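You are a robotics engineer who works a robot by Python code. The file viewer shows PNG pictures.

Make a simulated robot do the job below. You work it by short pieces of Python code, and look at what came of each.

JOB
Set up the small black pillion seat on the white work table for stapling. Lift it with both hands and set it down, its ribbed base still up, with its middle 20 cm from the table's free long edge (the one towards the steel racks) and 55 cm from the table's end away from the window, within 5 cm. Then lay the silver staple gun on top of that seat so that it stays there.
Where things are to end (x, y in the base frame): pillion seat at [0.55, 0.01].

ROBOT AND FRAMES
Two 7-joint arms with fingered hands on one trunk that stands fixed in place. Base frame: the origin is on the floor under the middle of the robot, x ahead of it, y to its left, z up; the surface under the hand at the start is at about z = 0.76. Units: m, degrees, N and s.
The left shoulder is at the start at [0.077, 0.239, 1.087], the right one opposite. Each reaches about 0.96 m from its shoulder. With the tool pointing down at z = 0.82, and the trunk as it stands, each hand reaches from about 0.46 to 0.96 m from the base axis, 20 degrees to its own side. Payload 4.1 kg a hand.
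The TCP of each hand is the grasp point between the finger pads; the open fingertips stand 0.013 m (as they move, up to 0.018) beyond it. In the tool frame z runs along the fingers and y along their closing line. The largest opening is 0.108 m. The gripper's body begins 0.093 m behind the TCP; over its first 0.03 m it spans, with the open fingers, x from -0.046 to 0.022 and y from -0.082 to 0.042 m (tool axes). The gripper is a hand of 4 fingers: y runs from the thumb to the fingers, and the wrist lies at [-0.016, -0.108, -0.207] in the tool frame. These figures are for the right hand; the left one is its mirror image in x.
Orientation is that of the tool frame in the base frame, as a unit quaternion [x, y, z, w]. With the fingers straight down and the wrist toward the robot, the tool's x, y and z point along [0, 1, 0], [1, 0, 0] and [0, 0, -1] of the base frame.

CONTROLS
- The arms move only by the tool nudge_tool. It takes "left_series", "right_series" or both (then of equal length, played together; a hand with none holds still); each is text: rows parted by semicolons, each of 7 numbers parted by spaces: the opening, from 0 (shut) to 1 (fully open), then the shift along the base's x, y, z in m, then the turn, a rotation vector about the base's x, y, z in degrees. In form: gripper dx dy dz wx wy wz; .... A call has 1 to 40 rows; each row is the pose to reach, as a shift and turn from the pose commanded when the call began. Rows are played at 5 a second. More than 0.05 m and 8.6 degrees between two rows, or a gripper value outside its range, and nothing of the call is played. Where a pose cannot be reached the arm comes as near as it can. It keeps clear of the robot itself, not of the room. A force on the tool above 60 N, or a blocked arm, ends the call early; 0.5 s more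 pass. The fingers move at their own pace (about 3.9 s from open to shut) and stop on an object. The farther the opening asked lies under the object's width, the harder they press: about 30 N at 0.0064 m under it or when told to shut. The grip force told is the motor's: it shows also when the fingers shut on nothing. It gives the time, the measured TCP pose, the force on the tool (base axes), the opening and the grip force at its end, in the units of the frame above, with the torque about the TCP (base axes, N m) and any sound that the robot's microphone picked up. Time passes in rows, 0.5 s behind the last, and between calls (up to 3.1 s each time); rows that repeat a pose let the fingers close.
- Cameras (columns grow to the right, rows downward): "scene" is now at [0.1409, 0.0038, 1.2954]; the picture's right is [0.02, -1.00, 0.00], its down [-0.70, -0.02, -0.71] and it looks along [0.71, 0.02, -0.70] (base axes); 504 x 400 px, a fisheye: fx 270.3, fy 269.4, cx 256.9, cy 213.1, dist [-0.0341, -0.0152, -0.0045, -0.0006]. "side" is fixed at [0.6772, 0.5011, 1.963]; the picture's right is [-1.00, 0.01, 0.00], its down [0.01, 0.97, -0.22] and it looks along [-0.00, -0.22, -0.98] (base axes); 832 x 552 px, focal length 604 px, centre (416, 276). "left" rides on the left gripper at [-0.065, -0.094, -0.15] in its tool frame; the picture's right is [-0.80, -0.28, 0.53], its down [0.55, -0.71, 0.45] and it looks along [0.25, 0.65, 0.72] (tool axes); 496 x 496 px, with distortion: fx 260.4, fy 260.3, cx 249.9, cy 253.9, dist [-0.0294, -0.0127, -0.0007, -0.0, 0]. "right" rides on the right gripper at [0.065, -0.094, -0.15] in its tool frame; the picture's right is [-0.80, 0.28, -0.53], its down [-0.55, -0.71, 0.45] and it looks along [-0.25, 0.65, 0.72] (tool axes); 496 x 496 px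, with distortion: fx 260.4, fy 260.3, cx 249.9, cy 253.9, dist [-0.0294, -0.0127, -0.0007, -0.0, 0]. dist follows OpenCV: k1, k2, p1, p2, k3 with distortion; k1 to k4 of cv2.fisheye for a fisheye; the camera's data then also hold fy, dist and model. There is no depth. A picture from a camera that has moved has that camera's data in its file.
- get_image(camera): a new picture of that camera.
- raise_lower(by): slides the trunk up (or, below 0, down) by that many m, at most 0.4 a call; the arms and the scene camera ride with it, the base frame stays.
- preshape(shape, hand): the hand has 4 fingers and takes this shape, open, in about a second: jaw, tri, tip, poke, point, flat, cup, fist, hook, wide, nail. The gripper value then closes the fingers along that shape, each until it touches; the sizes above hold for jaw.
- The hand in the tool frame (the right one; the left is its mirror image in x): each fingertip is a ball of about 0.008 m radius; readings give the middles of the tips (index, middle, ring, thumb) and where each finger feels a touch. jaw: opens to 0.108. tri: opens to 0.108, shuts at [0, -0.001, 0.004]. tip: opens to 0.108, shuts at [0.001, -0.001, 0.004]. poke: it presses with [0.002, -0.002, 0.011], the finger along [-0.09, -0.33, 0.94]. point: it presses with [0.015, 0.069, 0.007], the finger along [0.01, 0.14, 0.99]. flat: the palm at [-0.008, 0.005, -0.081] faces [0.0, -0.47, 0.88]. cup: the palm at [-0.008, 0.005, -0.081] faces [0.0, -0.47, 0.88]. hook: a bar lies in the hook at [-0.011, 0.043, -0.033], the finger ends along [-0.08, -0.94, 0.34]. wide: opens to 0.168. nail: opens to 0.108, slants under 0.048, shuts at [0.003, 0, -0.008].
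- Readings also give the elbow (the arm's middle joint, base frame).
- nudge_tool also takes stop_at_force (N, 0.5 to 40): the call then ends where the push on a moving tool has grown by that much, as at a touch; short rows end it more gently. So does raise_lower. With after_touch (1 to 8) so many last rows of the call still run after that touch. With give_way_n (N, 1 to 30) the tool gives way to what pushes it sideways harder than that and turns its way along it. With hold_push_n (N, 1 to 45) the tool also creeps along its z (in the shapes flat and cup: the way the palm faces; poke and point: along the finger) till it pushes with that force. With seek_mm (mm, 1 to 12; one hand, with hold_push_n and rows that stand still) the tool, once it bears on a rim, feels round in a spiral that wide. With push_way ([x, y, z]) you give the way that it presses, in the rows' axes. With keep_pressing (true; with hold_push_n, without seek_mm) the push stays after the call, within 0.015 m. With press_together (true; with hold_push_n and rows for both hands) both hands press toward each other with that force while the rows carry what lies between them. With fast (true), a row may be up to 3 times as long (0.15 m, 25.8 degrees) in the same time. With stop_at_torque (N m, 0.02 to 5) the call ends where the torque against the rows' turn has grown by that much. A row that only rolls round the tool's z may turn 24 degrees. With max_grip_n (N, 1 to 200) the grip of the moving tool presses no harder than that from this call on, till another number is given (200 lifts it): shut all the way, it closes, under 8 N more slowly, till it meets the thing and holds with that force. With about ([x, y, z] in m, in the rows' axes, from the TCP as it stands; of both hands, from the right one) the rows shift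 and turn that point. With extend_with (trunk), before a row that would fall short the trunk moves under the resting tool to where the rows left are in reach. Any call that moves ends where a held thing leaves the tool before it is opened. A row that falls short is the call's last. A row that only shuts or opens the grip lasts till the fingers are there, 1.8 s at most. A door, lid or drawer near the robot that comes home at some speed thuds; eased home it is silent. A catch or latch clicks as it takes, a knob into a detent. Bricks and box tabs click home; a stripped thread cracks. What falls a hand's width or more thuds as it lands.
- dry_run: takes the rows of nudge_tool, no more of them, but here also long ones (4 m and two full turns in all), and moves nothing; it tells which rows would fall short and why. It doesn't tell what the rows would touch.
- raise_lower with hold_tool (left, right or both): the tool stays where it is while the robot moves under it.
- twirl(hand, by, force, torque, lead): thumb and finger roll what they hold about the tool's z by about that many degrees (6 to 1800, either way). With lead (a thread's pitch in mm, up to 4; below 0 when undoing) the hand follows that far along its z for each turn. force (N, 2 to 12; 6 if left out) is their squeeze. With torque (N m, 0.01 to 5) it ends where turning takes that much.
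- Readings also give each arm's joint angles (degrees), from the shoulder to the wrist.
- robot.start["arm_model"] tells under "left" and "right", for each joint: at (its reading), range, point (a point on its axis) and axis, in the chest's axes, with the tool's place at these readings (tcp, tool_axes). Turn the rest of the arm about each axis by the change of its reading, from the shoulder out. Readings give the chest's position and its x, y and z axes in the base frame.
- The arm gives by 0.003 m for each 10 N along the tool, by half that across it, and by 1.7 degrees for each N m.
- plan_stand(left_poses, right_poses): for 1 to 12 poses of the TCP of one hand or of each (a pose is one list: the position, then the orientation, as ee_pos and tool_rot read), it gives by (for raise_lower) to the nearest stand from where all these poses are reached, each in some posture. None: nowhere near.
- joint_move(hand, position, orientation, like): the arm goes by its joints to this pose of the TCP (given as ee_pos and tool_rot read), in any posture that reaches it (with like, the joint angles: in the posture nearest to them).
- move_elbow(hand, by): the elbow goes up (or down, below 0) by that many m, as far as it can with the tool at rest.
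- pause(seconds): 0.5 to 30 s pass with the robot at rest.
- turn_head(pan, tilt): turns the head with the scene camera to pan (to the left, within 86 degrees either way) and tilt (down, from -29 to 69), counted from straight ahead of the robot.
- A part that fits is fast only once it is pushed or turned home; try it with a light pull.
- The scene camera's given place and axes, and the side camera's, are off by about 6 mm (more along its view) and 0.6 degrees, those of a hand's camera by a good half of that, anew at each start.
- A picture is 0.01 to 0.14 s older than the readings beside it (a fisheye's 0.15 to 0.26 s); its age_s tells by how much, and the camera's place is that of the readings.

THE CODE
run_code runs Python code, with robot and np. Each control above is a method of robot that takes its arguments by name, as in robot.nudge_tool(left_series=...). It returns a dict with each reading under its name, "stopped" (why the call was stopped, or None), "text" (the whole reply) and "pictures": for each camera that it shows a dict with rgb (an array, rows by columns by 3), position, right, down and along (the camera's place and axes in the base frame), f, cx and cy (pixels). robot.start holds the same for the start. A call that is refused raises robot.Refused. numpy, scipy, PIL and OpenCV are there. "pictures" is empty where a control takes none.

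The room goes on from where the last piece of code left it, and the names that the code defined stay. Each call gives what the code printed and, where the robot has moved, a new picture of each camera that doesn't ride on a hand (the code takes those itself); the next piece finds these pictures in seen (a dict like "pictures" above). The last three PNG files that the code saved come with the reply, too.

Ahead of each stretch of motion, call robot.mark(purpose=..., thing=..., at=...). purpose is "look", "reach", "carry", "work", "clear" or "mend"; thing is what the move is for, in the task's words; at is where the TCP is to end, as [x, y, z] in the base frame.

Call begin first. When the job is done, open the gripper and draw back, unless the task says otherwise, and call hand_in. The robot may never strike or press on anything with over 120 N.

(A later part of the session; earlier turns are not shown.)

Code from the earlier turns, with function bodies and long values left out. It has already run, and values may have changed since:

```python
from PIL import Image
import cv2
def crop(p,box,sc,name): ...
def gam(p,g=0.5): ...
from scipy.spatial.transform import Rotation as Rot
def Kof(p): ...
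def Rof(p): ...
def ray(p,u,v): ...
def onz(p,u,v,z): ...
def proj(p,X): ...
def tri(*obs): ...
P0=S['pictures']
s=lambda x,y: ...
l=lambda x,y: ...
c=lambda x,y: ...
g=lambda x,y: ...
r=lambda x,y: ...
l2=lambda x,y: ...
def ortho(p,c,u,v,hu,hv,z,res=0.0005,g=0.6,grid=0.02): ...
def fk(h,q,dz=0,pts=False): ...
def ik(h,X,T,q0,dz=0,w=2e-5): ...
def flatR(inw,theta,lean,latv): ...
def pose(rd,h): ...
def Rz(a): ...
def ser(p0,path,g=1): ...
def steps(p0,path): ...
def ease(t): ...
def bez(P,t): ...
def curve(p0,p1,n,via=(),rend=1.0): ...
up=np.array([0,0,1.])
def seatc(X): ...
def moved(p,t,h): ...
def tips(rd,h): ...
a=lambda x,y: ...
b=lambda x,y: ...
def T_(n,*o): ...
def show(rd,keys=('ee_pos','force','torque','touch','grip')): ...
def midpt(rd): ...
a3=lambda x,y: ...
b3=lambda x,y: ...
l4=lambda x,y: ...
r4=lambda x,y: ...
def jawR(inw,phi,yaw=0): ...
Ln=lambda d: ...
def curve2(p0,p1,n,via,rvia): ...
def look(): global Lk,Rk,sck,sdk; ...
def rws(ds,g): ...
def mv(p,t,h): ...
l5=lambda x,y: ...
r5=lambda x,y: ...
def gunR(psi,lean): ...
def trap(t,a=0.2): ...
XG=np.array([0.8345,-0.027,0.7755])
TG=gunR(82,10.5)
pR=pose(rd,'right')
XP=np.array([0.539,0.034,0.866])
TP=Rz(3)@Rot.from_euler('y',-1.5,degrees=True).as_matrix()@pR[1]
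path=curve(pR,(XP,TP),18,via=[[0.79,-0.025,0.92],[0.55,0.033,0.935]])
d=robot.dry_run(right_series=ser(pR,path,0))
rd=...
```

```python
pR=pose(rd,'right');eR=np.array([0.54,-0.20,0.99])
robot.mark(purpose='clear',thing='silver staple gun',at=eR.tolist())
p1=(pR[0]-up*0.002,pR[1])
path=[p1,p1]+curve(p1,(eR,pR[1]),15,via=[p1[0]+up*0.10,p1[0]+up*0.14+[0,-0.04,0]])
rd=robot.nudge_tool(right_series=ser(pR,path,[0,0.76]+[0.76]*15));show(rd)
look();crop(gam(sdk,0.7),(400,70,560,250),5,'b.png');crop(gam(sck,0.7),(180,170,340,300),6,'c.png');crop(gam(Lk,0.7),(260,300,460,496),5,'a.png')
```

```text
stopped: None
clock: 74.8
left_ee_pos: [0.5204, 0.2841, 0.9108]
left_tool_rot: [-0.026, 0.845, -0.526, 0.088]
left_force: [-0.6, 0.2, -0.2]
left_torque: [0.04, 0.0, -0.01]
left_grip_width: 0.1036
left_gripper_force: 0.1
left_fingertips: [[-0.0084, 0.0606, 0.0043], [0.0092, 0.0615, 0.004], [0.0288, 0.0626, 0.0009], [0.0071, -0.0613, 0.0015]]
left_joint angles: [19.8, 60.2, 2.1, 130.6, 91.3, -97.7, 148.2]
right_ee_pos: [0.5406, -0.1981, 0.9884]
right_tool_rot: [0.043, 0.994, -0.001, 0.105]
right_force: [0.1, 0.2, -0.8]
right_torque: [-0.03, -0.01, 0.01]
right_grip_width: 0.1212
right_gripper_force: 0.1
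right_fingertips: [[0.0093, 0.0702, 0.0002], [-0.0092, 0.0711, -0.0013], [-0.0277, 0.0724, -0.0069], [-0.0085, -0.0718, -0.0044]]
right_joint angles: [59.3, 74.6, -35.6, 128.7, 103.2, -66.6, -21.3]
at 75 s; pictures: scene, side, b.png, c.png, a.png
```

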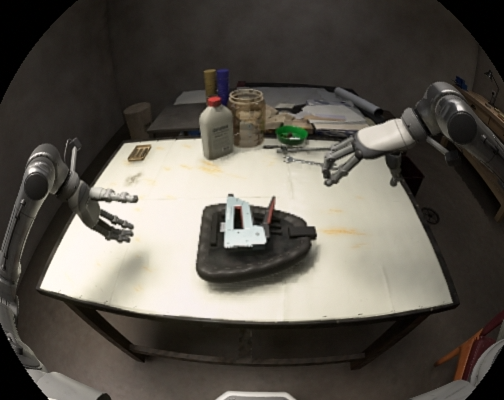

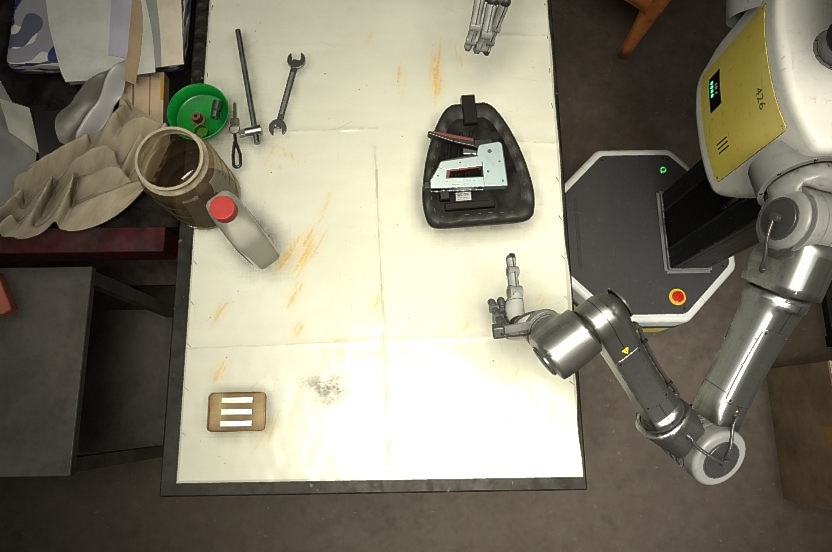

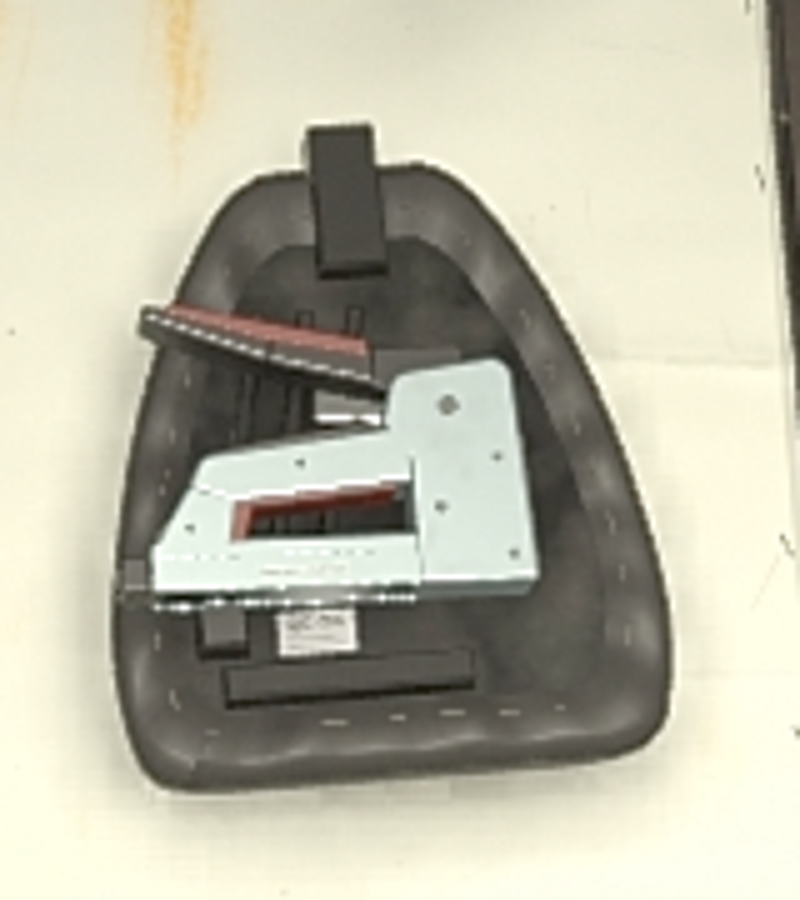

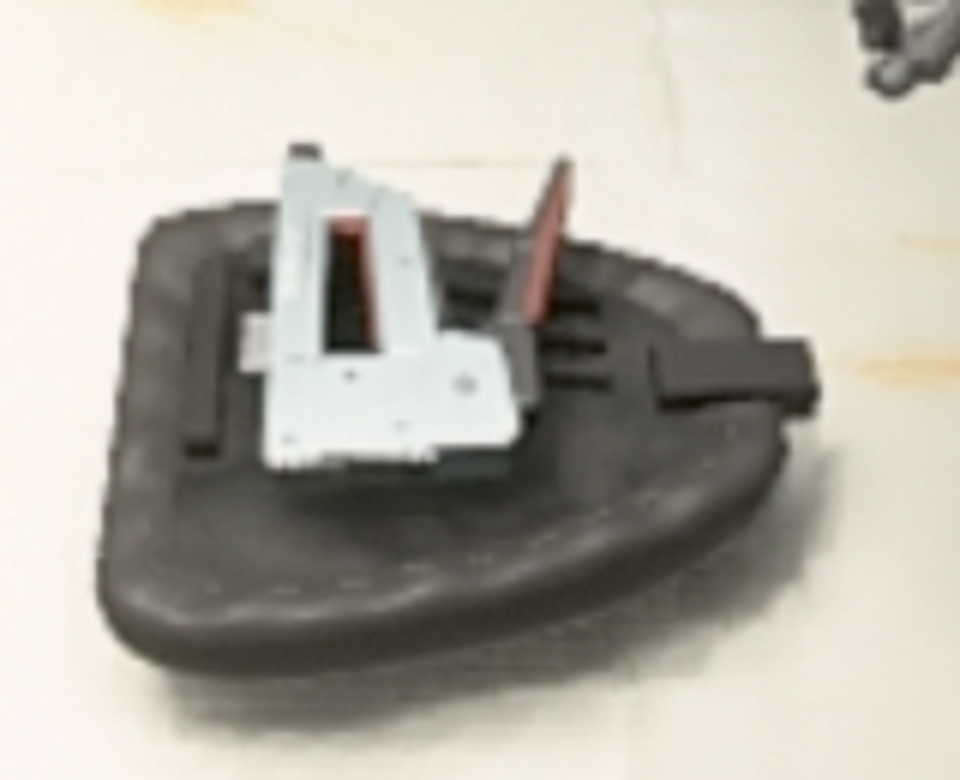

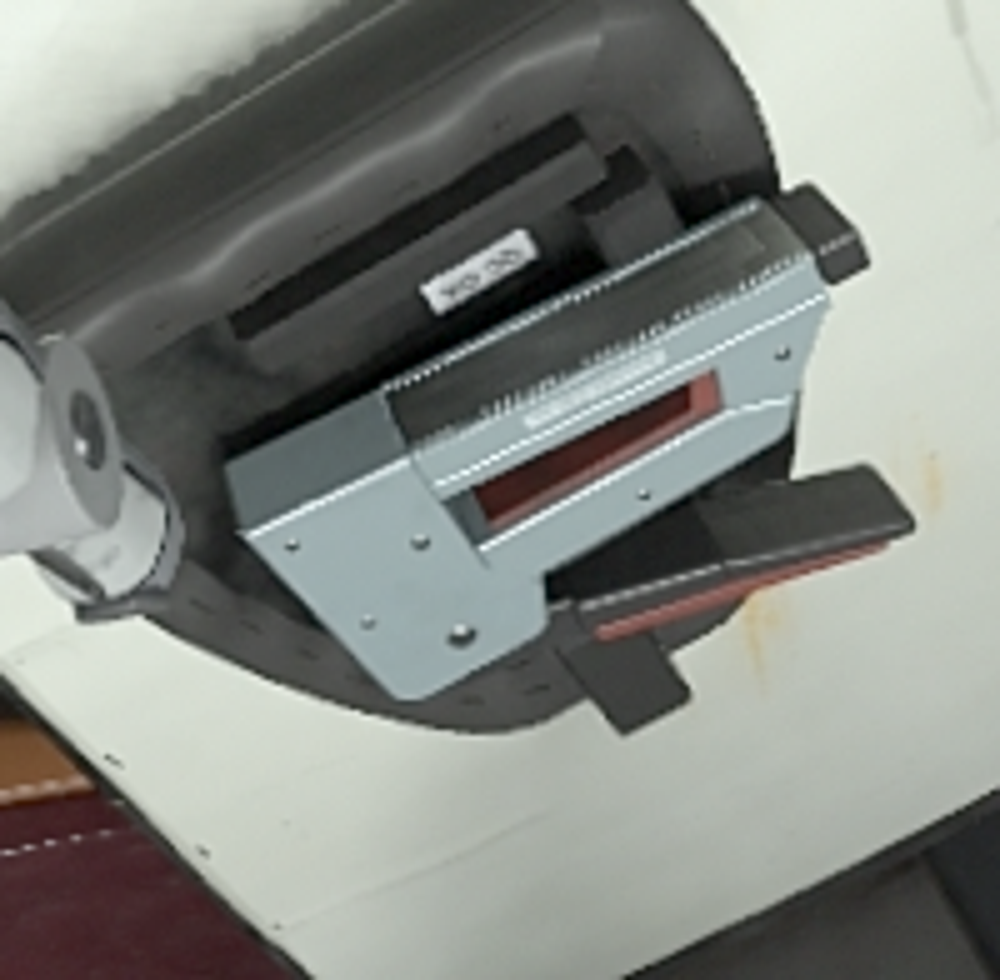

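```python
Lp=Lk;look()
print('gun shift px',cv2.phaseCorrelate(*[np.float32(cv2.cvtColor(p['rgb'],cv2.COLOR_RGB2GRAY))[340:440,300:440] for p in(Lp,Lk)]))
print('middle side',(onz(sdk,400+343/5,70+168/5,0.82)+onz(sdk,400+405/5,70+778/5,0.795))/2)
print('middle scene',(onz(sck,180+785/6,170+395/6,0.82)+onz(sck,180+113/6,170+415/6,0.82))/2)
print('near edge',onz(sdk,561,170,0.76),onz(sck,260,324,0.76),'right end',onz(sck,458,305,0.76),onz(sck,420,215,0.76))
A=np.asarray(P0['side']['rgb'])[:500,100:400];B=np.asarray(sdk['rgb'])[:500,100:400]
Image.fromarray(np.hstack([A,B])).resize((1200,1000)).save('a.png')
```

```text
gun shift px ((0.1574400803819458, -0.08079724475466321), 0.9619182965490554)
middle side [0.5496 0.0043 0.8075]
middle scene [0.5434 0.016  0.82  ]
near edge [0.3613 0.0007 0.76  ] [0.3551 0.0008 0.76  ] right end [ 0.3512 -0.5242  0.76  ] [ 0.6904 -0.5182  0.76  ]
at 77 s; pictures: a.png
```

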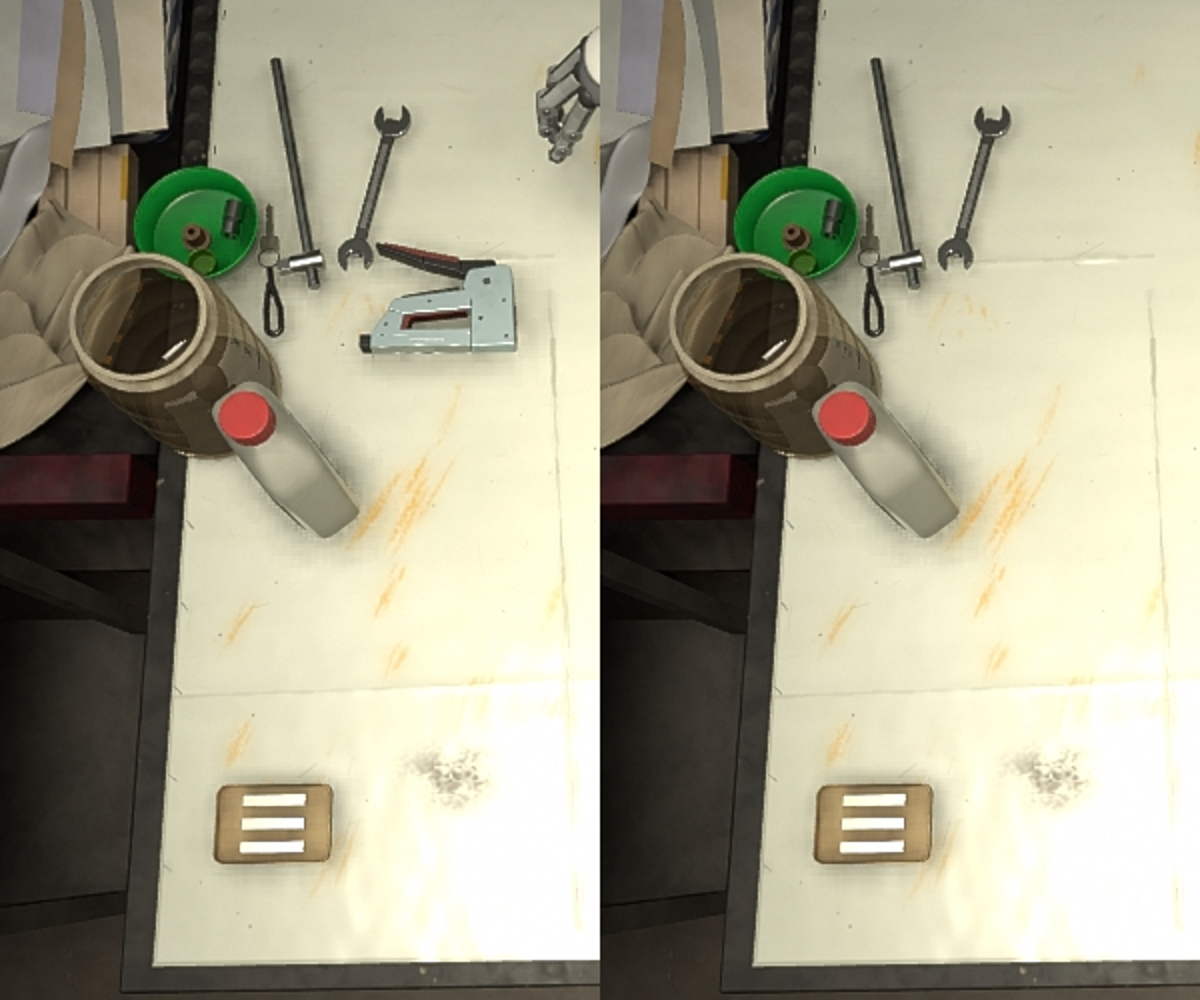

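Request:
hand_in()

```text
Handed in.
```

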